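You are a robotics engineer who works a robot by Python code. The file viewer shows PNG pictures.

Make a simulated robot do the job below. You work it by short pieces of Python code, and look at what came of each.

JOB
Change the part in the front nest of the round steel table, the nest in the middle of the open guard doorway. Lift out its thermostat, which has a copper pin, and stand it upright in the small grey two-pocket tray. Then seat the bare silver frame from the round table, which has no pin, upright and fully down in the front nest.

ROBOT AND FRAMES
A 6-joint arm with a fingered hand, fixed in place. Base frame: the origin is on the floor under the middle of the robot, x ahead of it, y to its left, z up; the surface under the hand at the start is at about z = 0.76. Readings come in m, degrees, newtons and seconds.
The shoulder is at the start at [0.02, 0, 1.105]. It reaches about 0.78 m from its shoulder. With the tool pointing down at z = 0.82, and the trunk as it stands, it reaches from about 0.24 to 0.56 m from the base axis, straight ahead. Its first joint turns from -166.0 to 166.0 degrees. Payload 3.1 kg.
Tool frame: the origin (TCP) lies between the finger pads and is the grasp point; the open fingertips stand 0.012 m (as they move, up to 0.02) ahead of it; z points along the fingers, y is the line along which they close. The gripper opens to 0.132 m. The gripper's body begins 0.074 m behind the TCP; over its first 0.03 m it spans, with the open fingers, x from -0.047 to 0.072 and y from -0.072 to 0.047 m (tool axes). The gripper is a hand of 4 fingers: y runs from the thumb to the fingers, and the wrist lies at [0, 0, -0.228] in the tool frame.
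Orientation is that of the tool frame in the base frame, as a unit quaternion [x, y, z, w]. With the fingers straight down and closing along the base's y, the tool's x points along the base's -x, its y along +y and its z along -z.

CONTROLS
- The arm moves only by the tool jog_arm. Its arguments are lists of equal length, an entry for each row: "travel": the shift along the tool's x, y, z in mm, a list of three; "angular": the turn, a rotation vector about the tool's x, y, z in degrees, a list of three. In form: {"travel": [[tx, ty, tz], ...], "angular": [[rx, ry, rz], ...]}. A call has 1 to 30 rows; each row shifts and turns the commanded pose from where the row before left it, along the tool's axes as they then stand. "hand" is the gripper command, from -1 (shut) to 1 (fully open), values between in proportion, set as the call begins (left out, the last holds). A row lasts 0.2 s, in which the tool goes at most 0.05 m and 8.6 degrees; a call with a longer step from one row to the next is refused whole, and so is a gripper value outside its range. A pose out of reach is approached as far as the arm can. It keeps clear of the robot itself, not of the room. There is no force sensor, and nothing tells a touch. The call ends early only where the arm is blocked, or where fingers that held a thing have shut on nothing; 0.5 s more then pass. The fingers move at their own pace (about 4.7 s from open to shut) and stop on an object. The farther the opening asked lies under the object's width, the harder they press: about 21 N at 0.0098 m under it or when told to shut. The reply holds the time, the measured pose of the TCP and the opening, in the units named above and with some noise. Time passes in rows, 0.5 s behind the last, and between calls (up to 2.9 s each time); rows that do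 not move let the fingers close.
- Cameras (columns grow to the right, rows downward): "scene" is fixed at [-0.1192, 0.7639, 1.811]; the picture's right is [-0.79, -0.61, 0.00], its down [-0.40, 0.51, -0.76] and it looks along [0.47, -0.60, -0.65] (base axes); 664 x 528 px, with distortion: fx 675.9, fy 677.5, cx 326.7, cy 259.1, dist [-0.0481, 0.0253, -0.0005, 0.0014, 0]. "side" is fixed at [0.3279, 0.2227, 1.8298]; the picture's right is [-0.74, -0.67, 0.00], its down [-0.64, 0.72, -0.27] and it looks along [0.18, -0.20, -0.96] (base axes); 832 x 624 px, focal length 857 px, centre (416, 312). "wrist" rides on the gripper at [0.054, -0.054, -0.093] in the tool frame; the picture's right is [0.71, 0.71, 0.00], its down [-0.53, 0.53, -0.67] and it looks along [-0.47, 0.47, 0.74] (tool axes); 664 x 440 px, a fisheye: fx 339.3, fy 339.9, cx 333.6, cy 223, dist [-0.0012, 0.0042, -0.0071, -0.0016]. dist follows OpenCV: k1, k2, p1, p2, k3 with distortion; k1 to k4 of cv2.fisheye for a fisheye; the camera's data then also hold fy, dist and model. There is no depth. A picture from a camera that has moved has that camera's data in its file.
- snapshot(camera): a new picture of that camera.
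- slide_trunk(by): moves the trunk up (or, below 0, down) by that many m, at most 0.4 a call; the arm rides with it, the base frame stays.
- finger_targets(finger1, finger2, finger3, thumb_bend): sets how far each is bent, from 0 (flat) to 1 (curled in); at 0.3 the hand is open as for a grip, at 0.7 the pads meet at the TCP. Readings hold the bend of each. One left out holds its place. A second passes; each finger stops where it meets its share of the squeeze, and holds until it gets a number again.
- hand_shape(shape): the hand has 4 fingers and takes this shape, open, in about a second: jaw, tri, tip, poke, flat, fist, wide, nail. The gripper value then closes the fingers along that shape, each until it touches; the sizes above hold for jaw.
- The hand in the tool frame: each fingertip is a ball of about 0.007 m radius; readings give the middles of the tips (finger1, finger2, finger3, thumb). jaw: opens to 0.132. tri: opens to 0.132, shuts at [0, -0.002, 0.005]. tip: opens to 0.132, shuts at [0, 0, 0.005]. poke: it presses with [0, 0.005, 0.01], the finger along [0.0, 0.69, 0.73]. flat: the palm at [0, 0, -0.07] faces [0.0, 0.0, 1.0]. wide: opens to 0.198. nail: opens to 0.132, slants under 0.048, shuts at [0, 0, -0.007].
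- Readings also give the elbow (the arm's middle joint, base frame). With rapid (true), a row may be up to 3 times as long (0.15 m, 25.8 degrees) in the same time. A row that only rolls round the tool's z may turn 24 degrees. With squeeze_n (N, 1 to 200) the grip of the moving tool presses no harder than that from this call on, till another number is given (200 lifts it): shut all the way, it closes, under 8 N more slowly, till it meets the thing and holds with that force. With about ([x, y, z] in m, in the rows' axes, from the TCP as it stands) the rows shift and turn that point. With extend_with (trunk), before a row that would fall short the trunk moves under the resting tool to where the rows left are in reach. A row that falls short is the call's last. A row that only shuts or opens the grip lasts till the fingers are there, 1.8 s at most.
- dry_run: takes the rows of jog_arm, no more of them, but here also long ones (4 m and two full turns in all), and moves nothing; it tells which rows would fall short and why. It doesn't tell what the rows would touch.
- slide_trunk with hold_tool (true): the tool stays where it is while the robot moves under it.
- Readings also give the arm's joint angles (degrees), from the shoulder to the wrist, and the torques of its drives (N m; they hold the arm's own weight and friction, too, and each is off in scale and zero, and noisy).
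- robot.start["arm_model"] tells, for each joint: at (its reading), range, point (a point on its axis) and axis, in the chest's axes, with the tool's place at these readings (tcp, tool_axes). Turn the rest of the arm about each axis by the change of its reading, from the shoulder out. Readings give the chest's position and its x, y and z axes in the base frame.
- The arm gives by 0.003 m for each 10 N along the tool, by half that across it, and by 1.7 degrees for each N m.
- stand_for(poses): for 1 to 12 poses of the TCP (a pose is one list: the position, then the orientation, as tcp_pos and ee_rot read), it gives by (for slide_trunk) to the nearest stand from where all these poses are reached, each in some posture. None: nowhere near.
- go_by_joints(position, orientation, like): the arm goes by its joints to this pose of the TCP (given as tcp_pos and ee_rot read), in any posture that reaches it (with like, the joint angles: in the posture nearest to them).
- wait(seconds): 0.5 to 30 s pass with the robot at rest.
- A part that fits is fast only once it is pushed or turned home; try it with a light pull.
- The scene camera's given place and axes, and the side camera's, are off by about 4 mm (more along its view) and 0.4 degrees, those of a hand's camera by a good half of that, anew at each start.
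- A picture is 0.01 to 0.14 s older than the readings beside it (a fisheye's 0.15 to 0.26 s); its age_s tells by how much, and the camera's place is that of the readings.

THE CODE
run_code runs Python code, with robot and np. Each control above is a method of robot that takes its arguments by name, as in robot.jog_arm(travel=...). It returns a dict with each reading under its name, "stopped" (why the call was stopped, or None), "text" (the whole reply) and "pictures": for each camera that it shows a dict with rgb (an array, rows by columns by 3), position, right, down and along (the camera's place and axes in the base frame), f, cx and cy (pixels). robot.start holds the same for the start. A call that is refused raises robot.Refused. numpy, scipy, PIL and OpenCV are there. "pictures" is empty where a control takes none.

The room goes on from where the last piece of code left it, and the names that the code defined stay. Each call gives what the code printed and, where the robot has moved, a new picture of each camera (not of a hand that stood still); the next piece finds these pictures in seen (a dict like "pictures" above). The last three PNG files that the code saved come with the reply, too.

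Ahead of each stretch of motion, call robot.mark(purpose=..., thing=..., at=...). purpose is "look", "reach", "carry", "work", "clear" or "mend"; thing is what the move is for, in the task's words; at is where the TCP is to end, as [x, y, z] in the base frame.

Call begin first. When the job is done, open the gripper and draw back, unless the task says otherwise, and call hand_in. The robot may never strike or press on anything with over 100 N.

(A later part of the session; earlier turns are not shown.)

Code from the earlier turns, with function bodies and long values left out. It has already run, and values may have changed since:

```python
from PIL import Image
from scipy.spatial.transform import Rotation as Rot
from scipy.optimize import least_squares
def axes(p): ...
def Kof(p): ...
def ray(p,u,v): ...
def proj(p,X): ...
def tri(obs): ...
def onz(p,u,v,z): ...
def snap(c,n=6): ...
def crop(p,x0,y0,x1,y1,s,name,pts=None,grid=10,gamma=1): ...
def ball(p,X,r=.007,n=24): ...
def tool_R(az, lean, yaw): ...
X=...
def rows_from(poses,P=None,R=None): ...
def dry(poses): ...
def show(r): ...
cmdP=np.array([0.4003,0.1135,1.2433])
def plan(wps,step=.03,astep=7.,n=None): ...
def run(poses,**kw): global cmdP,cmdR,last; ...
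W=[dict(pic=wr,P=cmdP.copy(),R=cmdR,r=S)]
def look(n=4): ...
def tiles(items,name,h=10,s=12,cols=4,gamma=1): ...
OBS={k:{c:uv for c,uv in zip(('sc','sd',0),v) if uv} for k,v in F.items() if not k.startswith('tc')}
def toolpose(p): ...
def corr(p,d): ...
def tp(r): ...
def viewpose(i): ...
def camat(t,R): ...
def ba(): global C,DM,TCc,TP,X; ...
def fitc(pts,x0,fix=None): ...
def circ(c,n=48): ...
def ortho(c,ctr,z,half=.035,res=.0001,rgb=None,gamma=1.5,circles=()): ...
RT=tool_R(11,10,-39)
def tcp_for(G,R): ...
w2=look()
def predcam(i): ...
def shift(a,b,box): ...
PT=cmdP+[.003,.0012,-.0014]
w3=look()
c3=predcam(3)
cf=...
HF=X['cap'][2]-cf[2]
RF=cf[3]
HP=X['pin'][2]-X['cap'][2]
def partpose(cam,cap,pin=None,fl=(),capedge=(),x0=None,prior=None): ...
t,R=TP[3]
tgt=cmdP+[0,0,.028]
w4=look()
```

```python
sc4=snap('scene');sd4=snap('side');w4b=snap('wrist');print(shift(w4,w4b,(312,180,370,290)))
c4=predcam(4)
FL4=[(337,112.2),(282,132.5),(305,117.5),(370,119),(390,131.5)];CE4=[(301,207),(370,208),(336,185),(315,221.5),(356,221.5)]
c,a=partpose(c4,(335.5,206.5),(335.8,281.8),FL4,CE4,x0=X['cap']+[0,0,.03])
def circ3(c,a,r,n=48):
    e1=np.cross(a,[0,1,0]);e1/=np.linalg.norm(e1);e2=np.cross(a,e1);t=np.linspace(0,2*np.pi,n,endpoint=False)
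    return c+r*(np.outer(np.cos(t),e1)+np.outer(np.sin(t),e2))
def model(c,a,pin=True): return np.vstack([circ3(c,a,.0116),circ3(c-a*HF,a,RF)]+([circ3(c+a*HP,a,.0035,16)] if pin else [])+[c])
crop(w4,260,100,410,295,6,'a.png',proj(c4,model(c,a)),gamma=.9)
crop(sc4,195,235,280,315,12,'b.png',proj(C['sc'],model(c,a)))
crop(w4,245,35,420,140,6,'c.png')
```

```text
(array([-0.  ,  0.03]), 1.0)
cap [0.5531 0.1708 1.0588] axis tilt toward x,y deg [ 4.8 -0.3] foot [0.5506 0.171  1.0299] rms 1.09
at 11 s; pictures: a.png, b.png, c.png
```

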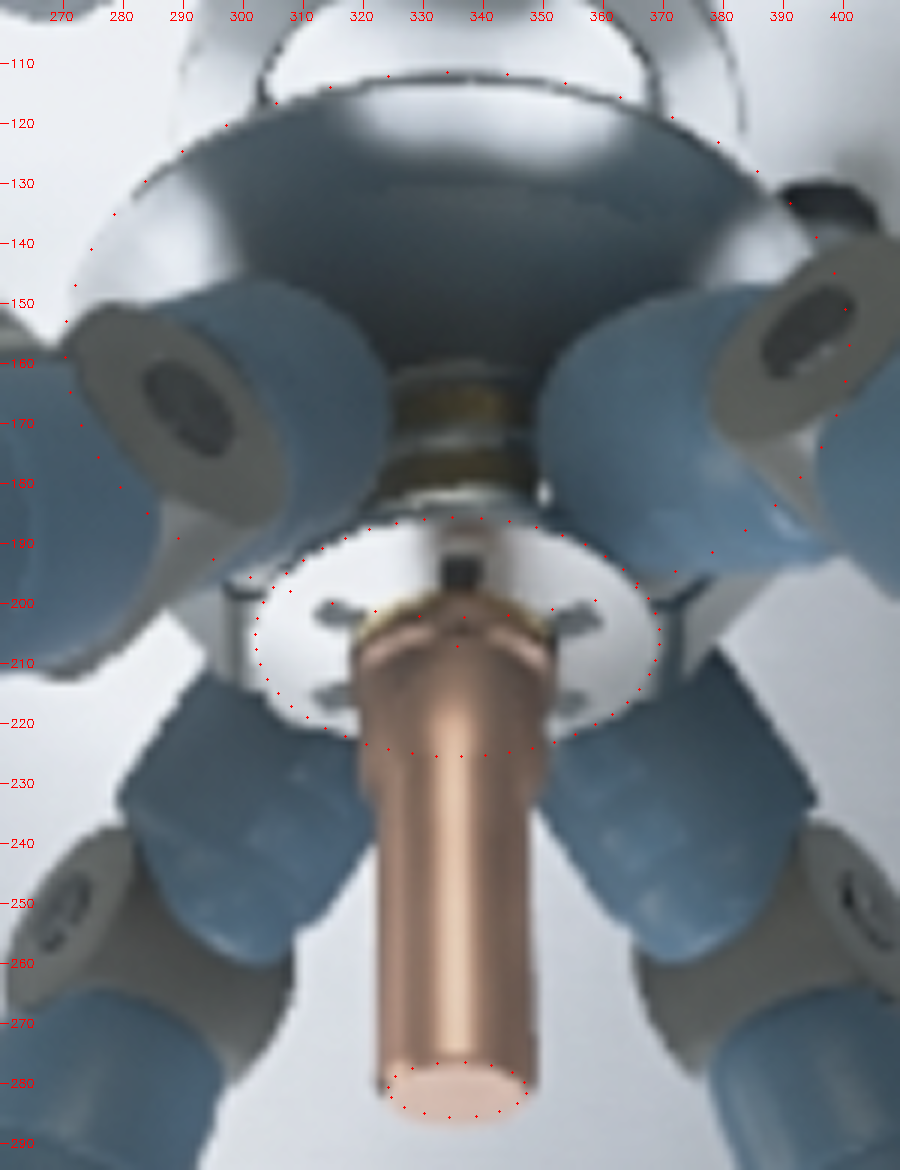

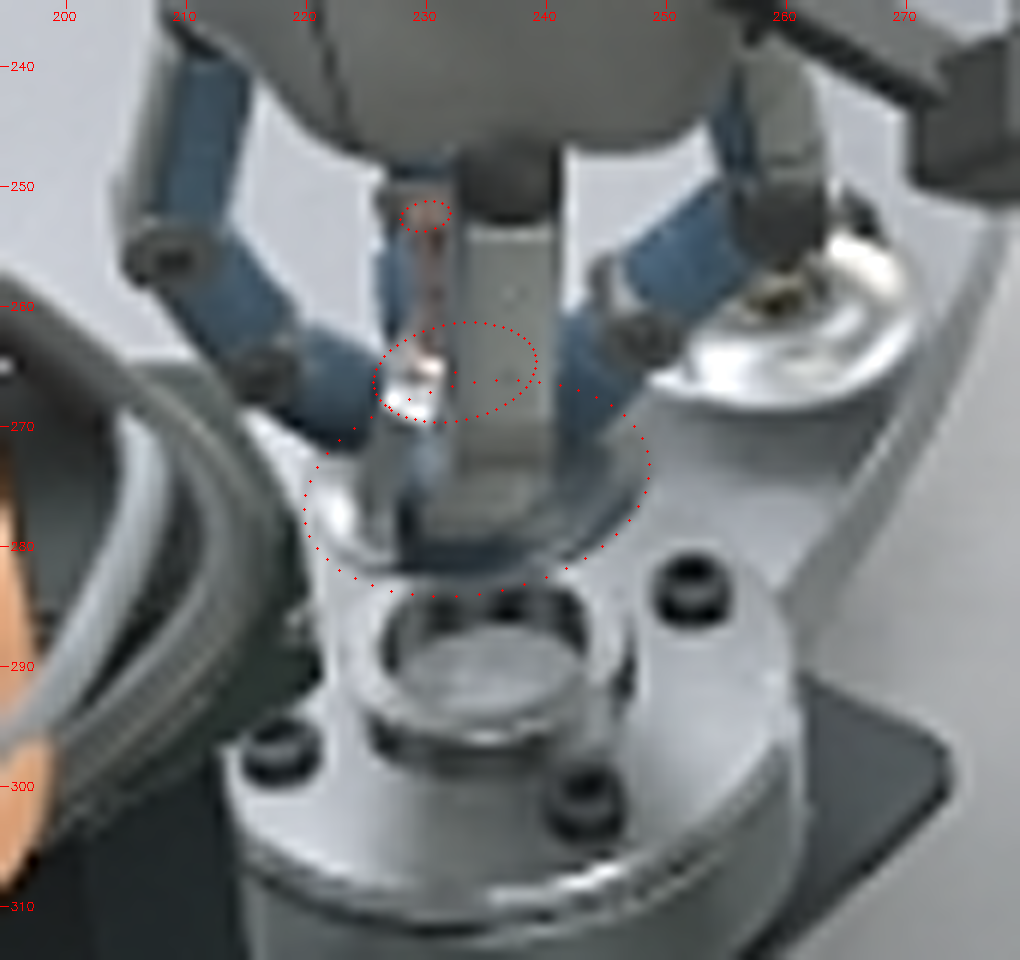

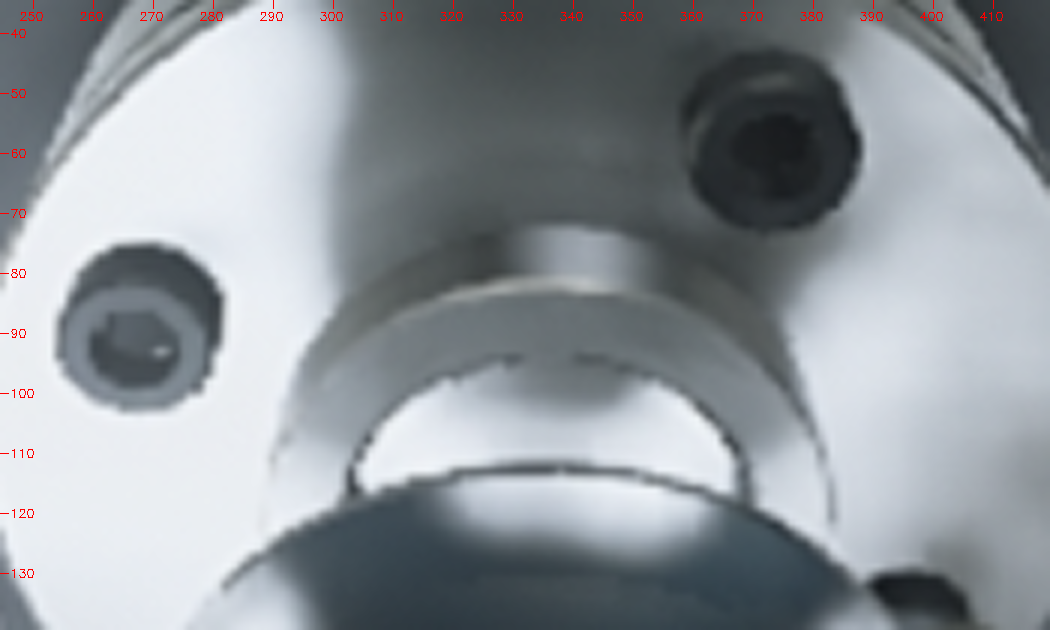

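```python
def track(i,j,keys):
    cj=predcam(j)
    for k in keys:
        u,v=OBS[k][i];h=10
        d0=(proj(cj,X[k])[0]-proj(C[i],X[k])[0]).round().astype(int)
        q=dict(W[j]['pic']);q['rgb']=np.roll(q['rgb'],(-d0[1],-d0[0]),(0,1))
        try: d,cc=shift(W[i]['pic'],q,(int(u)-h,int(v)-h,int(u)+h,int(v)+h))
        except Exception: print(k,'fail');continue
        if cc>.8: OBS[k][j]=(u+d[0]+d0[0],v+d[1]+d0[1])
        print(k,d,cc)
track(3,4,('b8','n2b','n2s','n2c','ftop'))
OBS['s1'][4]=(267,92.6);OBS['s2'][4]=(373.7,61)
tiles([(k,w4,*o[4]) for k,o in OBS.items() if 4 in o],'a.png',h=16,s=8,cols=4)
from scipy.ndimage import map_coordinates,gaussian_filter
def edge(p,a,b,sign=0):
    a=np.array(a,float);b=np.array(b,float);n=int(np.linalg.norm(b-a)*10);t=np.linspace(0,1,n)[:,None];q=a+(b-a)*t
    nn=np.array([-(b-a)[1],(b-a)[0]])/np.linalg.norm(b-a)
    g=p['rgb'].astype(float).mean(2)
    pr=np.mean([map_coordinates(g,(q+nn*s)[:,::-1].T,order=3) for s in(-2,-1,0,1,2)],0)
    d=np.gradient(gaussian_filter(pr,4)); d=np.abs(d) if sign==0 else d*sign
    return q[np.argmax(d)].round(2)
for p,uc,vp in((w2,342.5,266),(w3,342,266),(w4,335.8,273)):
    l=edge(p,(uc-17,vp),(uc-9,vp),-1);r_=edge(p,(uc+17,vp),(uc+9,vp),-1);print(l,r_,r_[0]-l[0])
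ims=[]
for p,uc in((w2,341),(w4,335)):
    crop(p,uc-45,175,uc+45,230,11,'t.png');ims.append(np.array(Image.open('t.png')))
Image.fromarray(np.vstack(ims)).save('b.png')
import os;os.remove('t.png')
```

```text
b8 [0.95 1.29] 0.921
n2b [-0.62  0.99] 0.892
n2s [-0.45  2.16] 0.914
n2c [-0.63  0.36] 0.884
ftop [-0.94  1.53] 0.939
[329.65 266.  ] [355.35 266.  ] 25.700000000000045
[328.34 266.  ] [355.35 266.  ] 27.010000000000048
[322.34 273.  ] [349.36 273.  ] 27.02000000000004
at 11 s; pictures: a.png, b.png
```

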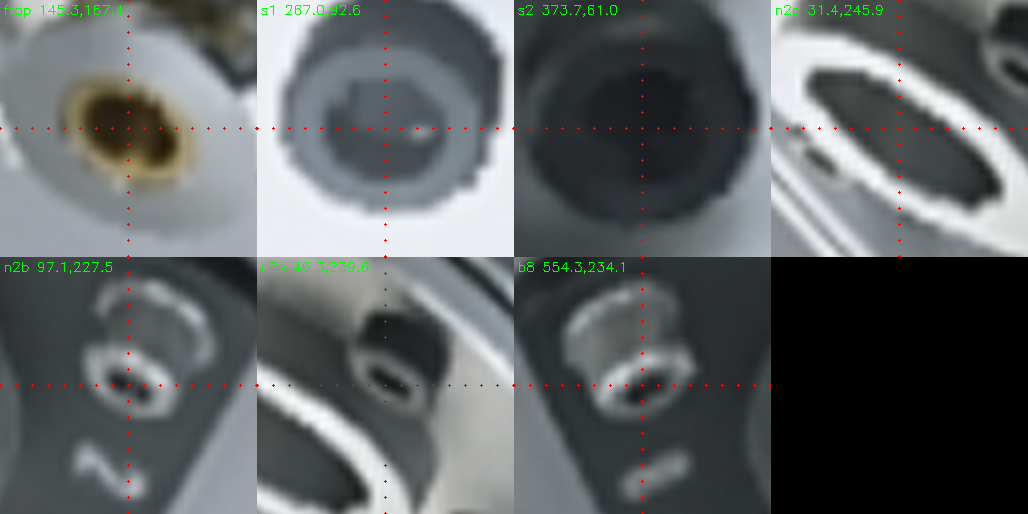

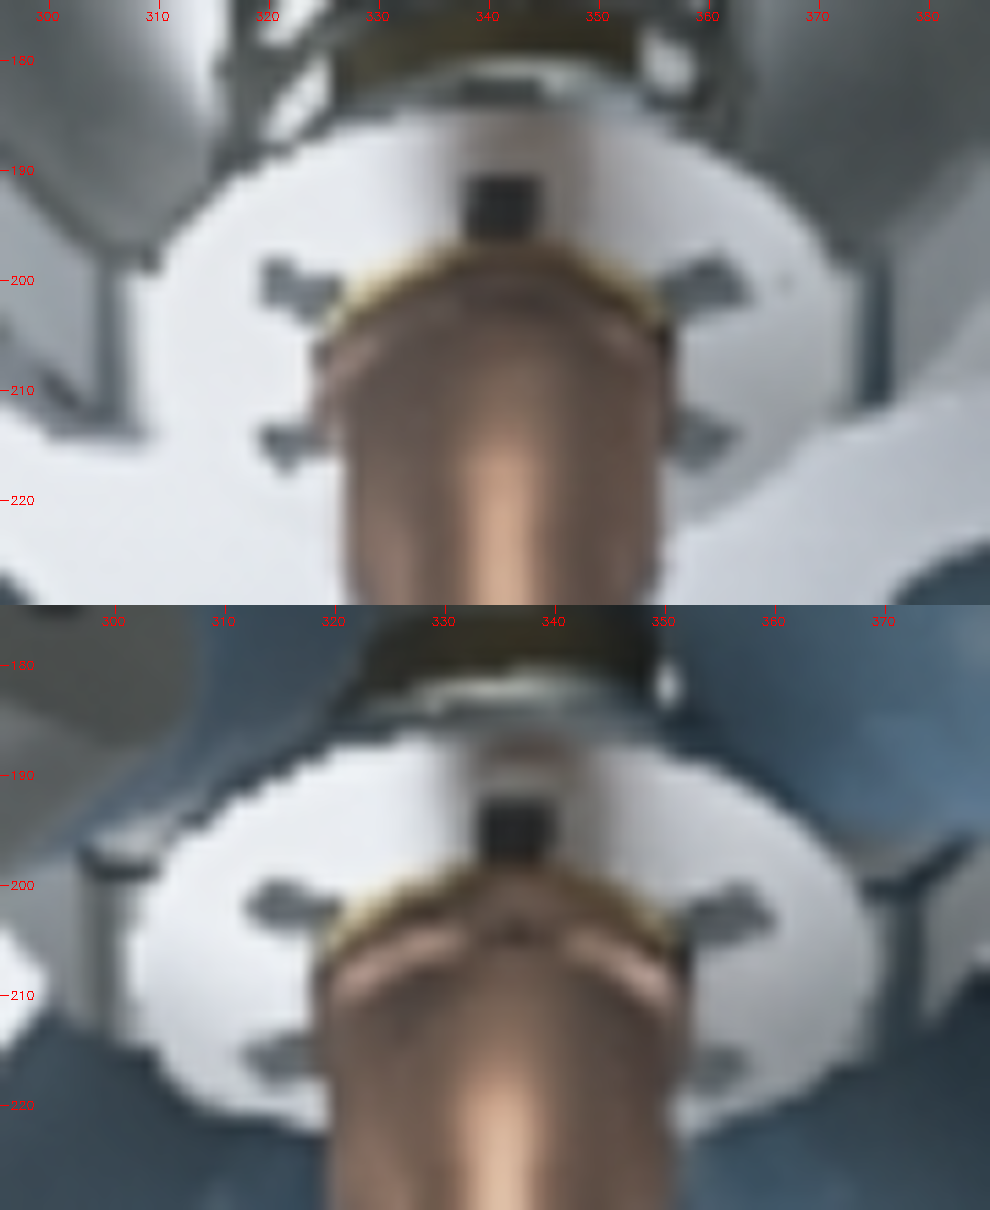

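```python
ba()
print('nest bore');bore=fitc({4:[(302.8,112),(369.8,113),(336,93.7),(318,98),(356,99),(308,103.5),(365,105)],'sc':[(226.3,288),(243.5,287),(235,293.5)]},[.553,.171,1.008,.0145])
print('nest ring');ring=fitc({4:[(289,120),(383.5,119),(336,81.3),(379,104),(294,102)],'sc':[(235,296.2)]},[.553,.171,1.008,.02],fix=bore[:2])
print(np.mean([X[k] for k in('s1','s2','s3','s4')],0))
def pose2(pts,edges,x0,dist=None):
    # pts: (cam,h,uv,sig)  edges: (cam,h,r,[uv],sig_m)
    def un(x): return x[:3]/1000,Rot.from_rotvec(np.radians([x[3],x[4],0])).apply([0,0,1])
    def res(x):
        c,a=un(x);o=[]
        for cam,h,uv,sg in pts:o+=list((proj(cam,c+a*h)[0]-uv)/sg)
        for cam,h,r_,L,sg in edges:
            for u,v in L:
                o0,d=ray(cam,u,v);cc=c+a*h;q=o0+d*((cc-o0)@a)/(d@a);o.append((np.linalg.norm(q-cc)-r_)/sg)
        if dist:o.append((np.linalg.norm(c-dist[0]['position'])-dist[1])/.001)
        return o
    s=least_squares(res,[*(np.array(x0)*1000),0,0]);c,a=un(s.x)
    print('cap',c.round(4),'tilt toward x,y',np.degrees(a[:2]).round(1),'foot',(c-a*.029).round(4),'res',s.fun.round(1));return c,a
d2=np.linalg.norm(X['cap']-C[2]['position'])
pose2([(C[2],0,(341,207.4),.5),(C[2],HP,(342.6,274.4),.5)],[(C[2],-HF,RF,[(341,115.8),(294,132.5),(386,132),(315,120.5),(367,121)],.0003),(C['sc'],-HF,RF,[(221.3,288),(248.7,288),(235,297.3)],.0008)],X['cap'],(C[2],d2))
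c,a=pose2([(C[4],0,(335.4,208.8),.5),(C[4],HP,(335.8,281.8),.5)],[(C[4],-HF,RF,FL4,.0003),(C['sc'],-HF,RF,[(232,282.8),(224,281),(240,281),(245,277.5),(220.5,275)],.0008)],X['cap']+[0,0,.03],(C[4],d2/1.055))
t,R=TP[4];cT=R.inv().apply(c-t);aT=R.inv().apply(a);print('in tool',cT,aT,'G',t+R.apply([0,0,.005]))
crop(w4,260,70,410,295,5,'a.png',proj(C[4],np.vstack([model(c,a),circ(bore),circ(ring)])),gamma=.9)
crop(sc4,195,235,280,315,12,'b.png',proj(C['sc'],np.vstack([model(c,a),circ(bore),circ(ring)])))
```

```text
[[-3.69 -1.34  6.46  0.23 -0.04  0.3 ]
 [ 3.25 -2.15 -0.19 -0.12 -0.16  0.22]
 [-1.8   0.17  3.65 -0.08  0.08 -0.16]
 [ 1.22  0.07  0.13 -0.1  -0.04 -0.04]
 [ 0.37  0.84 -0.21 -0.   -0.01  0.04]
 [-0.65 -0.19  0.67  0.02 -0.02  0.02]
 [-0.61 -0.4   0.21  0.03 -0.01 -0.02]
 [-0.13 -0.07 -0.99  0.03 -0.01  0.03]] mount sd [0.31 0.36 0.59 0.1  0.09 0.09]
tipres [-0.3  0.5  0.1 -0.5  0.2 -0.2 -0.4  0.6 -0.6  0.9 -0.3 -0.3  0.1 -0.4  0.3  1.3  0.1  0.9  0.2  0.2 -0.2  0.1 -0.   1.6 -0.2 -0.4  0.  -0.1  0.5  0.1 -0.7
 -1.3  0.8 -0.7  1.3  0.7 -0.2 -0.   0.1  1.3 -1.   2.7 -1.9  2.1]
view 0 true-cmd mm [ 1.   1.  -0.7]
view 1 true-cmd mm [0.2 0.3 0.1]
view 2 true-cmd mm [-1.6 -0.4  1.5]
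view 3 true-cmd mm [-1.1 -0.9  0.9]
view 4 true-cmd mm [-1.1 -0.3 -0.6]
pin [0.5526 0.1716 1.0577] [0.6 0.4 0.6] {'sc': 0.1, 'sd': 0.2, 0: 0.2, 1: 0.2, 2: 0.2}
ftop [0.6008 0.0595 0.9922] [0.7 0.6 0.8] {'sc': 0.2, 'sd': 0.1, 0: 0.6, 1: 0.3, 3: 0.2, 4: 0.2}
s1 [0.5404 0.1406 1.0055] [0.6 0.4 0.7] {'sc': 0.1, 'sd': 0.1, 0: 0.5, 1: 0.2, 3: 0.1, 4: 0.2}
s2 [0.5215 0.1835 1.0054] [0.5 0.4 0.7] {'sc': 0.3, 'sd': 0.3, 0: 0.5, 1: 0.1, 2: 0.1, 3: 0.0, 4: 0.2}
s3 [0.5643 0.2027 1.0055] [0.6 0.4 0.7] {'sc': 0.3, 'sd': 0.2, 0: 1.1, 1: 0.3, 2: 0.4}
s4 [0.5835 0.159  1.0055] [0.7 0.4 0.8] {'sd': 0.5, 0: 0.3, 1: 0.3}
pk1 [0.4723 0.1248 0.7784] [0.9 0.7 2. ] {'sc': 0.1, 0: 0.2, 'sd': 0.2}
pk2 [0.4003 0.1249 0.7819] [0.8 0.8 2. ] {'sc': 0.1, 'sd': 0.2, 0: 0.2}
b1 [0.6103 0.1335 0.9757] [0.7 0.4 0.9] {'sd': 0.2, 0: 0.2, 1: 0.2, 2: 0.3}
n2c [ 0.6883 -0.1016  1.0069] [1.  1.  0.8] {'sc': 0.0, 'sd': 0.2, 0: 0.3, 2: 0.3, 3: 0.2, 4: 0.9}
n2b [ 0.6926 -0.0321  0.9755] [1.  0.8 0.8] {'sc': 0.2, 'sd': 0.1, 0: 0.4, 2: 0.3, 3: 0.1, 4: 0.1}
n2s [ 0.6734 -0.0695  1.0056] [0.9 0.9 0.7] {'sc': 0.1, 'sd': 0.1, 0: 0.6, 2: 0.1, 3: 0.0, 4: 0.7}
b2 [0.6049 0.217  0.9757] [0.8 0.5 0.9] {'sd': 0.2, 0: 0.1, 1: 0.2}
b8 [0.6642 0.3926 0.9756] [1.  0.8 0.9] {'sd': 0.1, 0: 1.4, 1: 0.3, 2: 0.2, 3: 0.2, 4: 0.4}
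cap [0.5529 0.1717 1.0303] [0.6 0.4 0.7] {'sd': 0.2, 1: 0.4, 2: 0.3, 'sc': 0.3}
nest bore
[0.5524 0.1715 1.0094 0.0158] rms 0.25
nest ring
[0.5524 0.1716 1.0082 0.0211] rms 0.11
[0.55242309 0.17143466 1.0054825 ]
cap [0.5531 0.1718 1.0301] tilt toward x,y [-0.3 -0.1] foot [0.5532 0.1719 1.0011] res [-0.3  0.1  0.2  0.1  0.6 -0.8 -0.6 -0.2 -0.3 -2.  -0.2  0.5  0.3]
cap [0.5503 0.1703 1.0612] tilt toward x,y [-2.3 -0.9] foot [0.5515 0.1708 1.0323] res [-0.1  2.4 -0.3  0.3 -0.5 -0.  -0.1  0.4  2.2 -3.5 -1.2 -5.6 -5.4 -1.7 -2.6]
in tool [ 0.00048822 -0.00199079 -0.00386319] [-0.09219056  0.09336852 -0.99135424] G [0.55345446 0.17179183 1.05282993]
at 11 s; pictures: a.png, b.png
```

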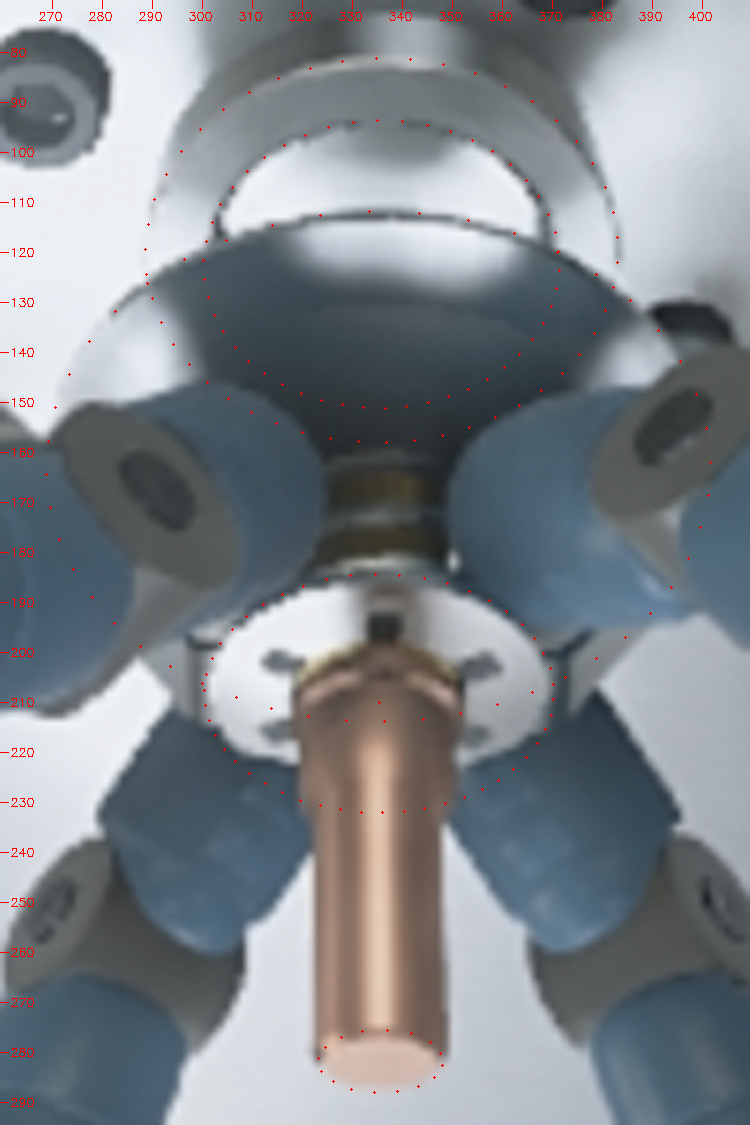

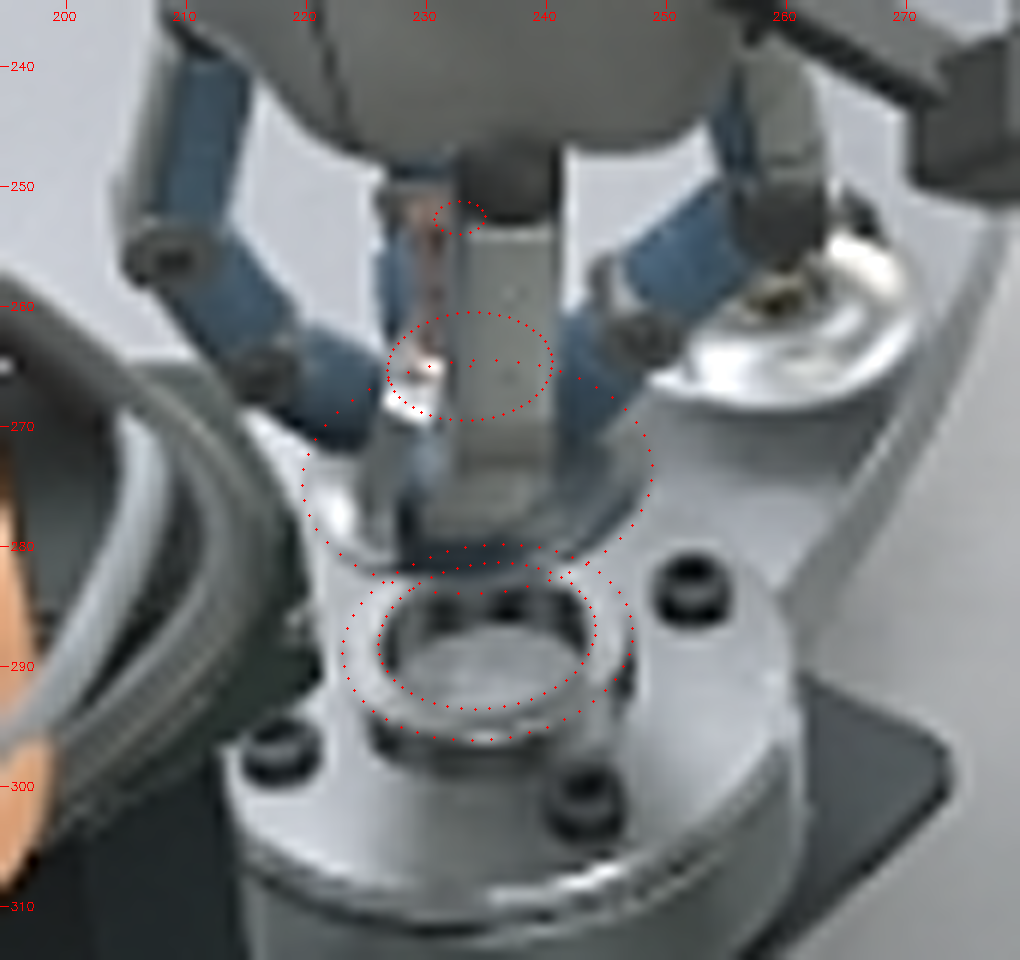

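```python
CE2=[(341,184),(316,191),(310,198),(366,191.5),(371,198),(373.3,206),(360,220),(367,214.5),(307.3,205)]
CE4=[(335.5,185.6),(310,192),(304,199),(361,193),(367,199.5),(369.4,207),(365,216),(356,221.3),(301.3,207),(305,217),(315,221.7)]
rr=[np.linalg.norm(onz(C[2],u,v,X['cap'][2])-X['cap']) for u,v in CE2];print(np.round(rr,4));RC=np.mean(rr)
pose2([(C[2],0,(341,207.4),.7),(C[2],HP,(342.6,274.4),.5),(C['sc'],HP,(232.4,266.5),.6)],[(C[2],-HF,RF,[(341,115.8),(294,132.5),(386,132),(315,120.5),(367,121)],.0003),(C[2],0,RC,CE2,.0003)],X['cap'],(C[2],d2))
c,a=pose2([(C[4],0,(335.4,208.8),.7),(C[4],HP,(335.8,281.8),.5),(C['sc'],HP,(230.6,252),.6)],[(C[4],-HF,RF,FL4,.0003),(C[4],0,RC,CE4,.0003),(C['sc'],-HF,RF,[(232,283.5)],.0008)],X['cap']+[0,0,.03],(C[4],d2/1.05))
t,R=TP[4];cT=R.inv().apply(c-t);aT=R.inv().apply(a);print('in tool',cT,aT,'foot-cmd',c-a*.029-cmdP)
FOOT=c-a*.029-cmdP
print('platform',[onz(C['sd'],585,442,z).round(3) for z in(.9,1.0)],[onz(C['sc'],470,372,z).round(3) for z in(.9,1.0)])
PD=X['pk2']+[0,0,-.0075]-FOOT;print('down pose',PD)
ps=plan([([.475,.148,1.052],RT),([.418,.130,.96],RT),(PD+[0,0,.025],RT)],step=.028)
print(np.array([p for p,_ in ps]).round(3));print(dry(ps))
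```

```text
[0.0119 0.0122 0.0119 0.0118 0.0116 0.0117 0.0103 0.0106 0.012 ]
cap [0.5534 0.1716 1.0295] tilt toward x,y [0.4 0.4] foot [0.5532 0.1714 1.0005] res [-1.2 -1.   0.1 -1.1 -0.8  0.2  0.1 -2.  -0.4 -1.1 -0.5  0.6  1.2  0.5  0.9  0.5  1.5 -1.9 -1.6  1.   0.9]
cap [0.5525 0.1705 1.0585] tilt toward x,y [ 4.  -0.2] foot [0.5505 0.1706 1.0295] res [-0.2 -1.2 -0.5  0.3 -0.2  1.6 -0.8 -1.3 -0.8 -0.3  1.1  0.7  1.1 -0.2  0.1 -0.1  0.4  0.1 -1.7  0.2  1.5 -1.6 -3.6  0.3]
in tool [-0.00072083 -0.00080191 -0.00073723] [-0.1687715   0.17146864 -0.97062592] foot-cmd [-0.00323907 -0.001293   -0.02879672]
platform [array([0.267, 0.017, 0.9  ]), array([0.273, 0.039, 1.   ])] [array([ 0.167, -0.   ,  0.9  ]), array([0.136, 0.084, 1.   ])]
down pose [0.40358591 0.12622129 0.80316948]
[[0.544 0.169 1.058]
 [0.524 0.163 1.058]
 [0.498 0.155 1.055]
 [0.476 0.148 1.052]
 [0.458 0.143 1.041]
 [0.441 0.137 1.019]
 [0.427 0.133 0.99 ]
 [0.419 0.13  0.963]
 [0.414 0.129 0.938]
 [0.41  0.128 0.912]
 [0.406 0.127 0.885]
 [0.404 0.126 0.857]
 [0.404 0.126 0.838]
 [0.404 0.126 0.828]]
every row is in reach
fingertips at the last pose, as now bent (base frame): [[0.392, 0.136, 0.822], [0.412, 0.136, 0.826], [0.415, 0.117, 0.826], [0.393, 0.113, 0.821]]
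at 11 s; pictures: scene, wrist, side
```

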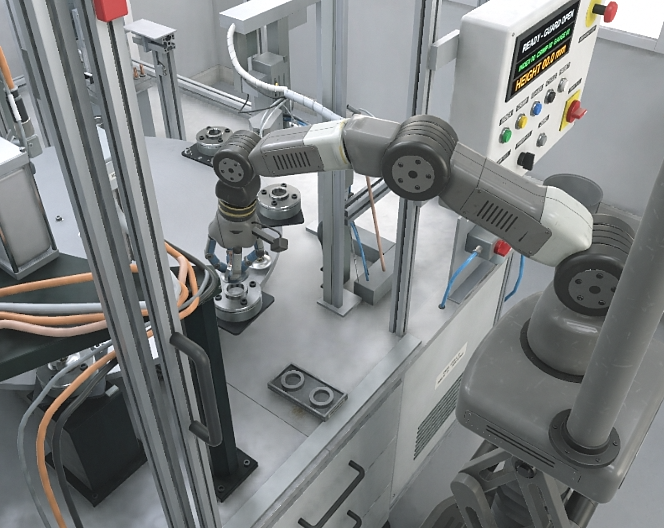

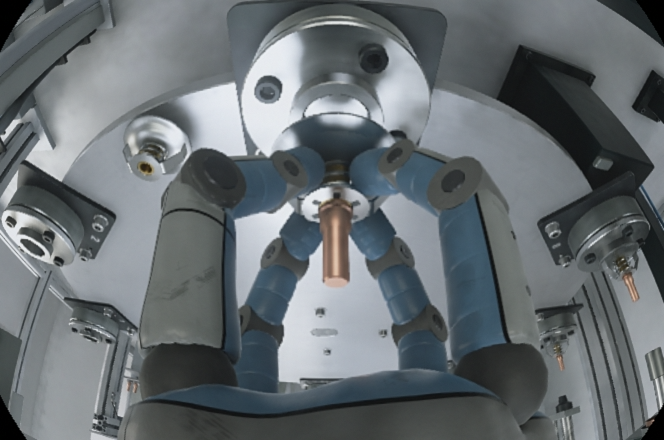

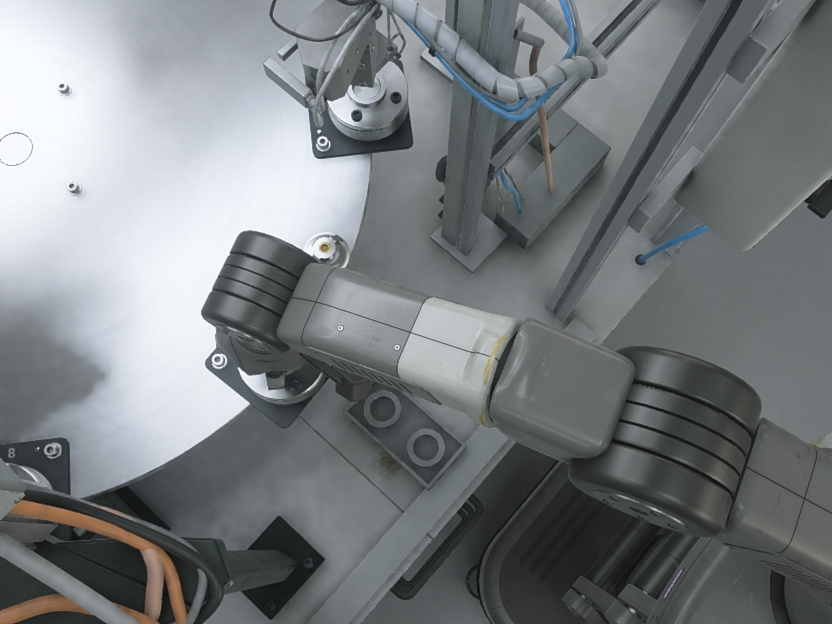

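```python
robot.mark(purpose='carry',thing='thermostat',at=PD.tolist())
ps=plan([([.475,.148,1.052],RT),([.418,.130,.96],RT),(PD+[-.0005,0,.026],RT)],step=.028)
r=run(ps)
w5=look();sc5=snap('scene')
crop(w5,240,50,440,295,4.5,'a.png',gamma=.8)
crop(sc5,265,340,360,425,11,'b.png')
print(shift(w4,w5,(300,180,372,290)))
```

```text
clock: 13.9
tcp_pos: [0.4021, 0.1262, 0.8299]
ee_rot: [0.335, 0.938, 0.041, 0.076]
opening: 0.0207
shape: jaw
bend: [0.66, 0.67, 0.67, 0.63]
fingertips: [[0.015, 0.0, 0.0038], [-0.0001, 0.0135, 0.0029], [-0.0123, -0.0008, 0.0036], [0.0001, -0.0146, 0.0033]]
joint angles: [-19.1, 65.2, 0.0, 100.6, -21.1, 4.7, -10.8]
joint torques: [0.37, -15.47, 1.16, -1.69, -0.13, -0.21, 0.17]
elbow: [0.2694, 0.0866, 1.3107]
joints allow a turn about the tool's z of: [190.0, -170.0]
trunk travel left (down, up): [-0.349, 0.036]
chest position: [0.0021, 0.0012, 1.2231]
chest axes: [[1.0, 0.0, -0.0014], [0.0, 1.0, -0.0012], [0.0014, 0.0012, 1.0]]
cmd [0.4031 0.1262 0.8292] [0.3325 0.9391 0.0442 0.0751] stopped None
view 5 cam in cmd tool [ 0.0549 -0.0552 -0.0938]
(array([2.5 , 7.52]), 0.401)
at 14 s; pictures: scene, wrist, side, a.png, b.png
```

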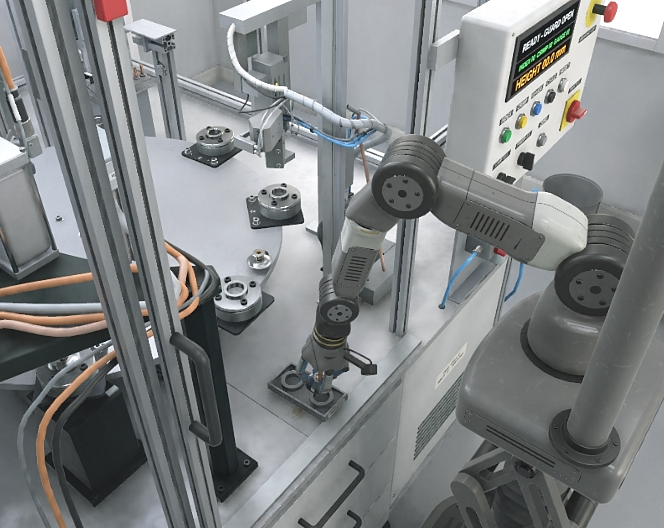

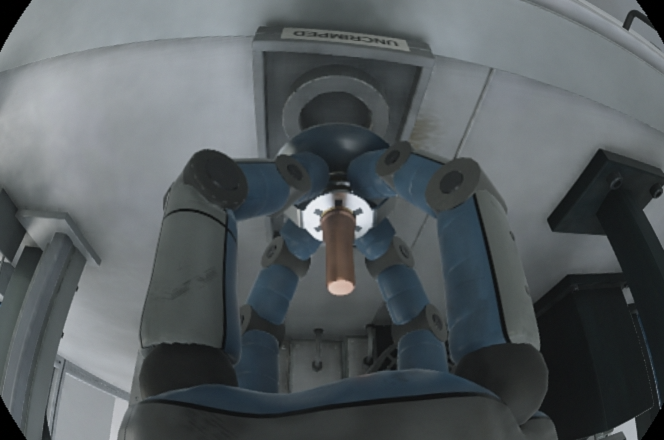

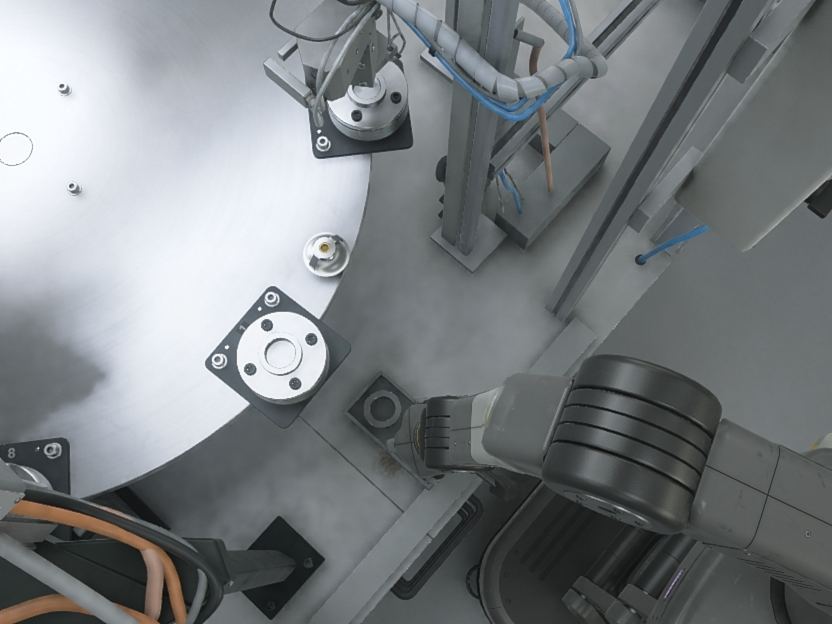

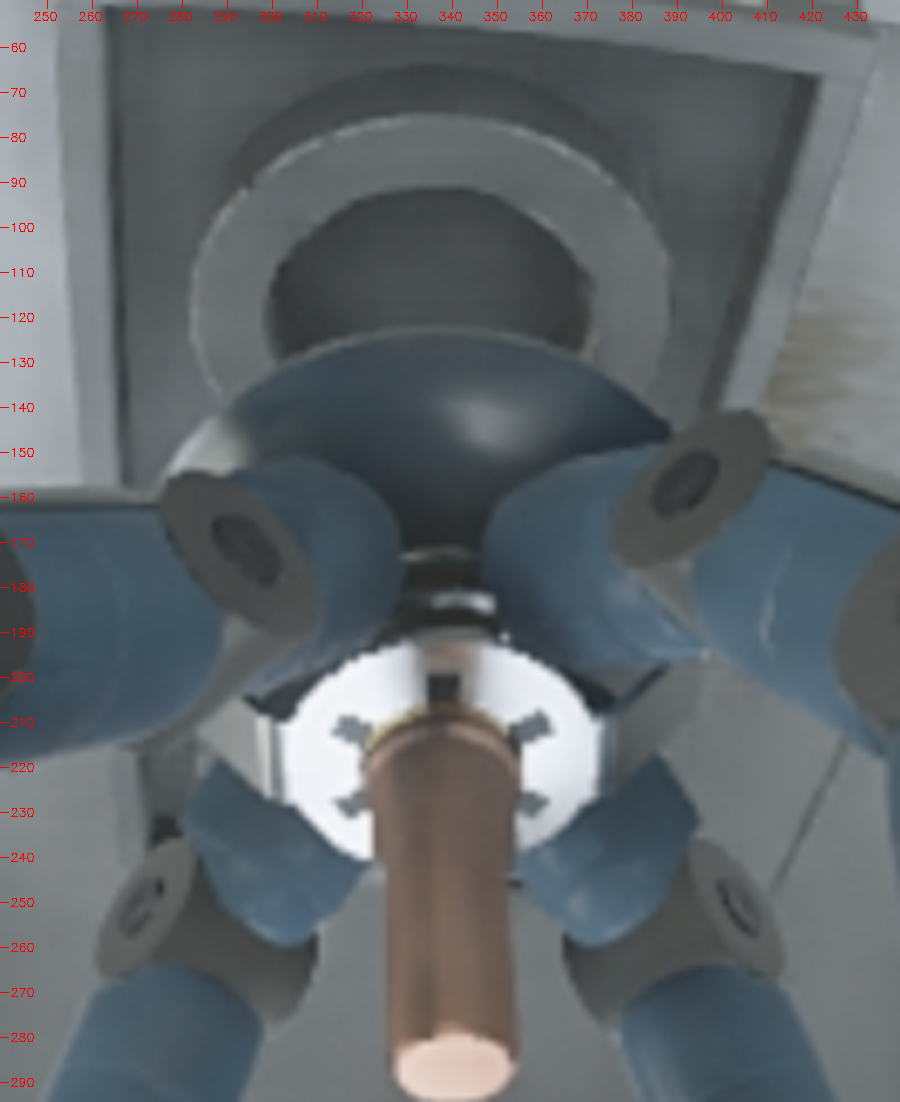

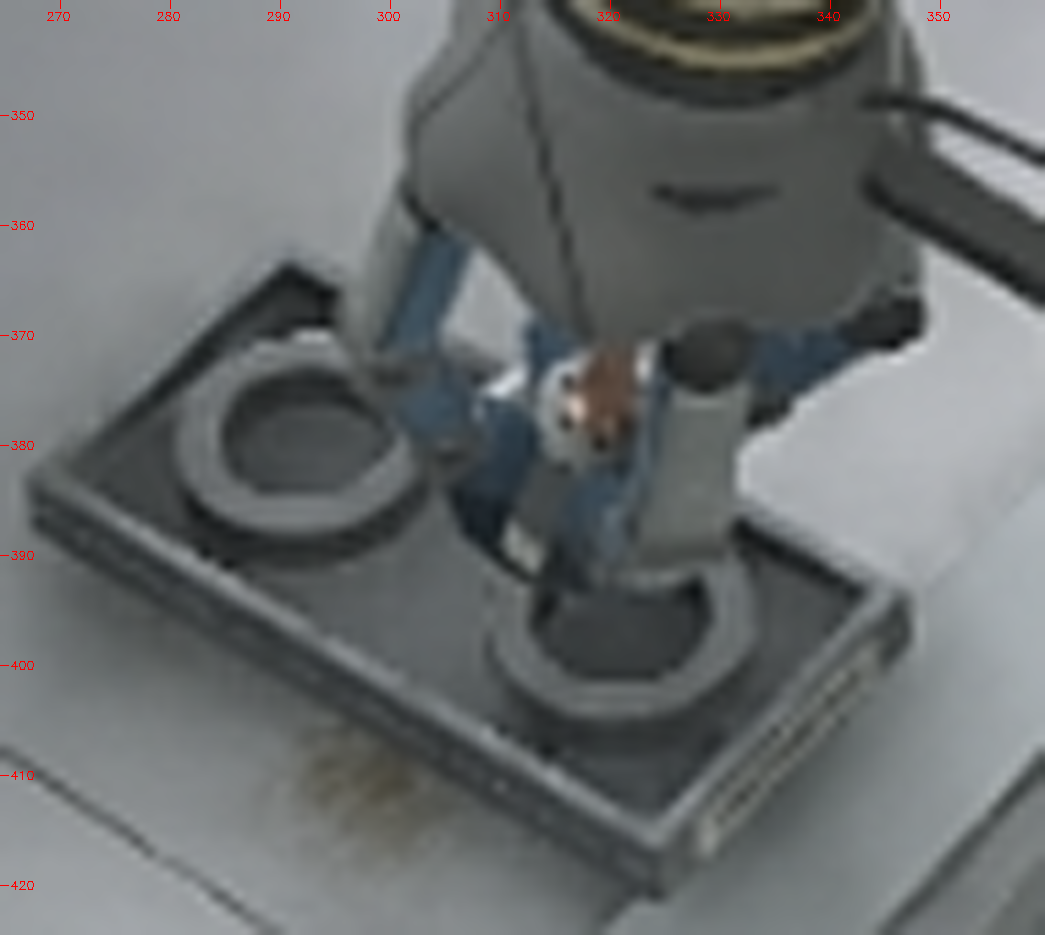

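```python
c5=predcam(5)
CE5=[(337.5,191.3),(302,218),(373,218),(310,202),(366,203),(319,239.5),(358,239),(310,233),(367,231)]
FL5=[(338,122),(300,131.5),(375,132.5),(389,144.5),(277,154),(288,140)]
c,a=pose2([(c5,0,(337.8,219.5),.7),(c5,HP,(340.5,287),.5)],[(c5,-HF,RF,FL5,.0003),(c5,0,RC,CE5,.0003)],cmdP)
c,a=pose2([(c5,0,(337.8,219.5),.7),(c5,HP,(340.5,287),.5),(C['sc'],0,(319.5,377),.8)],[(c5,-HF,RF,FL5,.0003),(c5,0,RC,CE5,.0003)],cmdP,(c5,d2/1.10))
t,R=viewpose(5);cT=R.inv().apply(c-t);aT=R.inv().apply(a);print('in tool',cT,aT,'t-cmd',t-cmdP)
C[5]=c5
po=fitc({5:[(281.7,118),(388.3,116),(337,74.7),(295,90),(376,90),(311,79.7),(360,79.5),(287,135),(385,133)],'sd':[(406.7,447),(444.4,447),(425.5,428),(425.5,466.2)],0:[(325.6,23.4),(355.4,23.4),(340.3,9.5),(340.3,37.5)],'sc':[(308.8,396),(333.3,395),(321.5,386.3),(320.5,404.8)]},[.4,.124,.78,.022])
pi_=fitc({5:[(298.7,119),(371.7,118),(337,91),(310,99.5),(361,99)],'sd':[(412.7,447),(438.3,447),(425.5,434),(425.5,460)],0:[(330.5,23.4),(350.2,23.4),(340.3,14),(340.3,33)],'sc':[(312.7,396),(329.2,395),(321.5,389),(320.5,401.5)]},[.4,.124,.78,.015])
crop(w5,260,60,410,300,5,'a.png',proj(c5,np.vstack([model(c,a),circ(po),circ(pi_)])),gamma=.7)
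crop(sc5,285,355,360,425,14,'b.png',proj(C['sc'],np.vstack([model(c,a)])),gamma=.8)
```

```text
cap [0.4014 0.1254 0.8358] tilt toward x,y [-9.  -0.5] foot [0.406  0.1257 0.8071] res [-0.  -0.2 -0.2 -0.1  0.5  0.2 -0.1 -0.7 -0.4  0.1  0.3  0.8  0.4  0.2 -1.  -0.5  0.8 -0.9 -0.2]
cap [0.4013 0.1254 0.8359] tilt toward x,y [-9.1 -0.5] foot [0.4059 0.1257 0.8073] res [-0.  -0.1 -0.2 -0.1  0.9 -0.1  0.4  0.1 -0.2 -0.8 -0.5  0.1  0.2  0.8  0.3  0.1 -1.  -0.7  0.6 -1.  -0.4  1.3]
in tool [-0.00026359 -0.00010181 -0.00645866] [ 0.00396846  0.02181378 -0.99975417] t-cmd [-0.00086934 -0.00039443  0.00039203]
[0.4001 0.1251 0.7819 0.0232] rms 0.24
[0.4003 0.125  0.782  0.0157] rms 0.3
at 14 s; pictures: a.png, b.png
```

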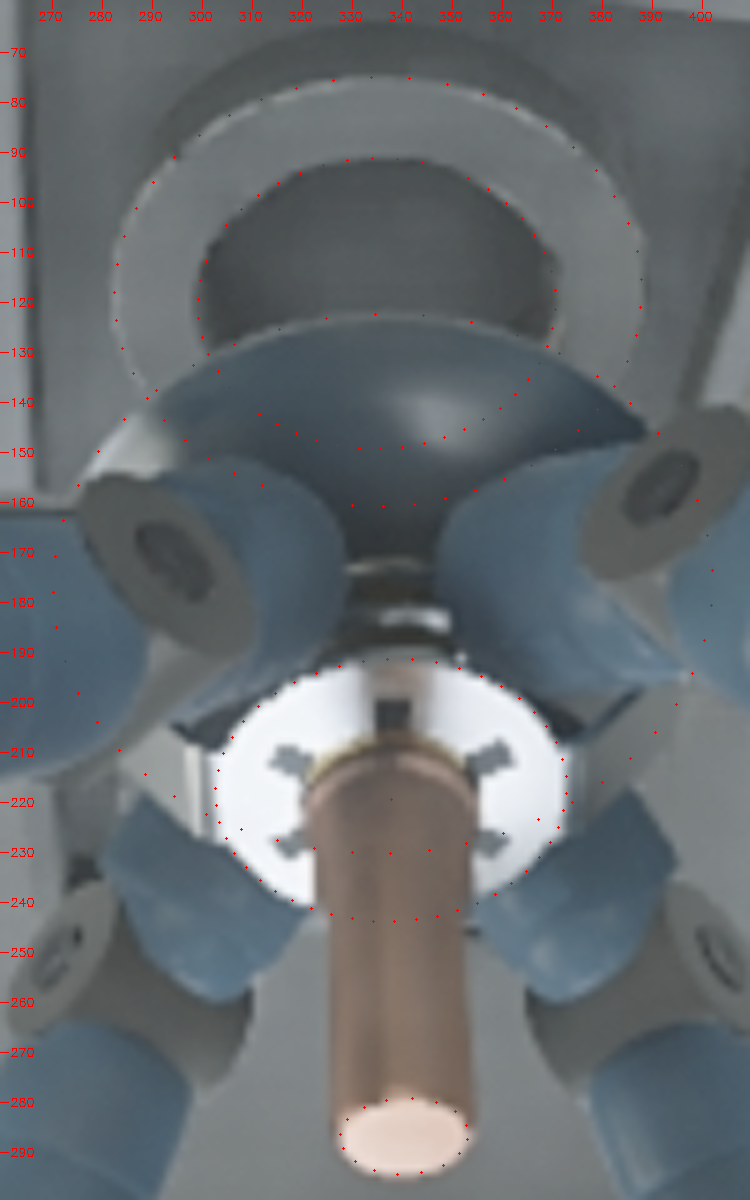

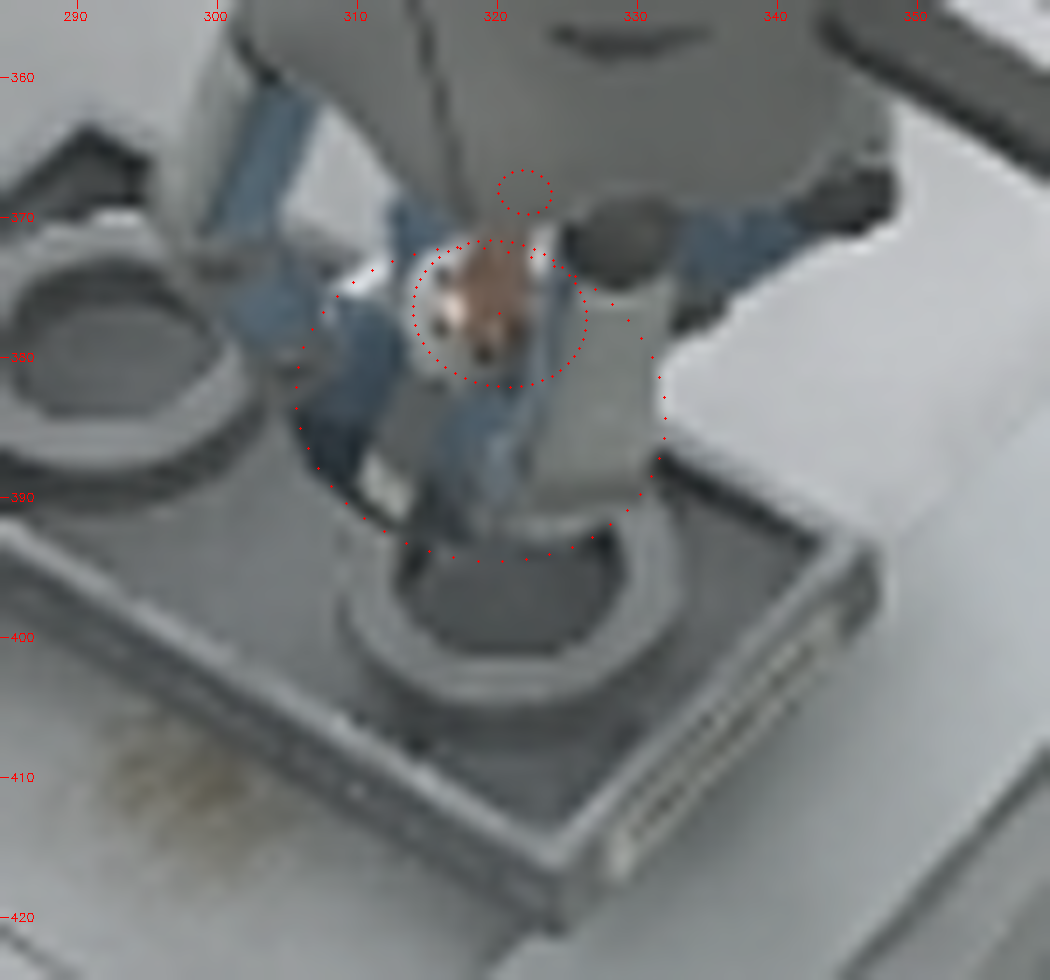

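```python
def align(R,aT,n):
    a=R.apply(aT);ax=np.cross(a,n);return Rot.from_rotvec(ax/np.linalg.norm(ax)*np.arcsin(np.linalg.norm(ax)))*R
nT=np.array([np.sin(np.radians(2.5)),0,np.cos(np.radians(2.5))])
RD=align(RT,aT,nT)
PK=np.array([.4002,.1250,.7819])
def tcp_cap(cap,R): return cap-R.apply(cT)
PD=tcp_cap(PK+nT*.0218,RD)+[.0008,.0003,-.0003]
print(PD)
robot.mark(purpose='carry',thing='thermostat',at=PD.tolist())
ps=plan([(PD+nT*.014,RD)],step=.008,astep=3)
print(dry(ps))
r=run(ps)
w6=look();sc6=snap('scene');c6=predcam(6)
t,R=viewpose(6);c=t+R.apply(cT);a=R.apply(aT);print('t-cmd',t-cmdP,'foot',c-a*.029,np.degrees(a[:2]))
crop(w6,230,30,450,300,4,'a.png',proj(c6,np.vstack([model(c,a),circ3(PK,nT,.0231),circ3(PK,nT,.0156)])),gamma=.7)
crop(sc6,285,355,360,425,14,'b.png',proj(C['sc'],np.vstack([model(c,a)])),gamma=.8)
```

```text
[0.40159785 0.12567068 0.79693471]
every row is in reach
fingertips at the last pose, as now bent (base frame): [[0.391, 0.135, 0.808], [0.41, 0.136, 0.807], [0.412, 0.118, 0.807], [0.393, 0.115, 0.809]]
clock: 15.7
tcp_pos: [0.4021, 0.1254, 0.8125]
ee_rot: [0.332, 0.943, 0.003, -0.017]
opening: 0.0203
shape: jaw
bend: [0.67, 0.67, 0.67, 0.63]
fingertips: [[0.015, 0.0, 0.0038], [-0.0001, 0.0135, 0.0029], [-0.0123, -0.0008, 0.0036], [0.0001, -0.0146, 0.0033]]
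joint angles: [-17.2, 71.9, 0.0, 85.6, 3.8, 23.8, -37.3]
joint torques: [0.62, -15.99, 1.16, -2.29, -0.03, -0.12, 0.14]
elbow: [0.2827, 0.0804, 1.2791]
joints allow a turn about the tool's z of: [210.0, -130.0]
trunk travel left (down, up): [-0.349, 0.036]
chest position: [0.0022, 0.0011, 1.223]
chest axes: [[1.0, 0.0, -0.0015], [0.0, 1.0, -0.0011], [0.0015, 0.0011, 1.0]]
cmd [0.4022 0.1257 0.8109] [ 0.3345  0.9422  0.0036 -0.0188] stopped None
view 6 cam in cmd tool [ 0.0537 -0.0548 -0.094 ]
t-cmd [-0.00002379 -0.00030636  0.00093621] foot [0.40132215 0.1249602  0.78932837] [2.37678653 0.08554991]
at 16 s; pictures: scene, wrist, side, a.png, b.png
```

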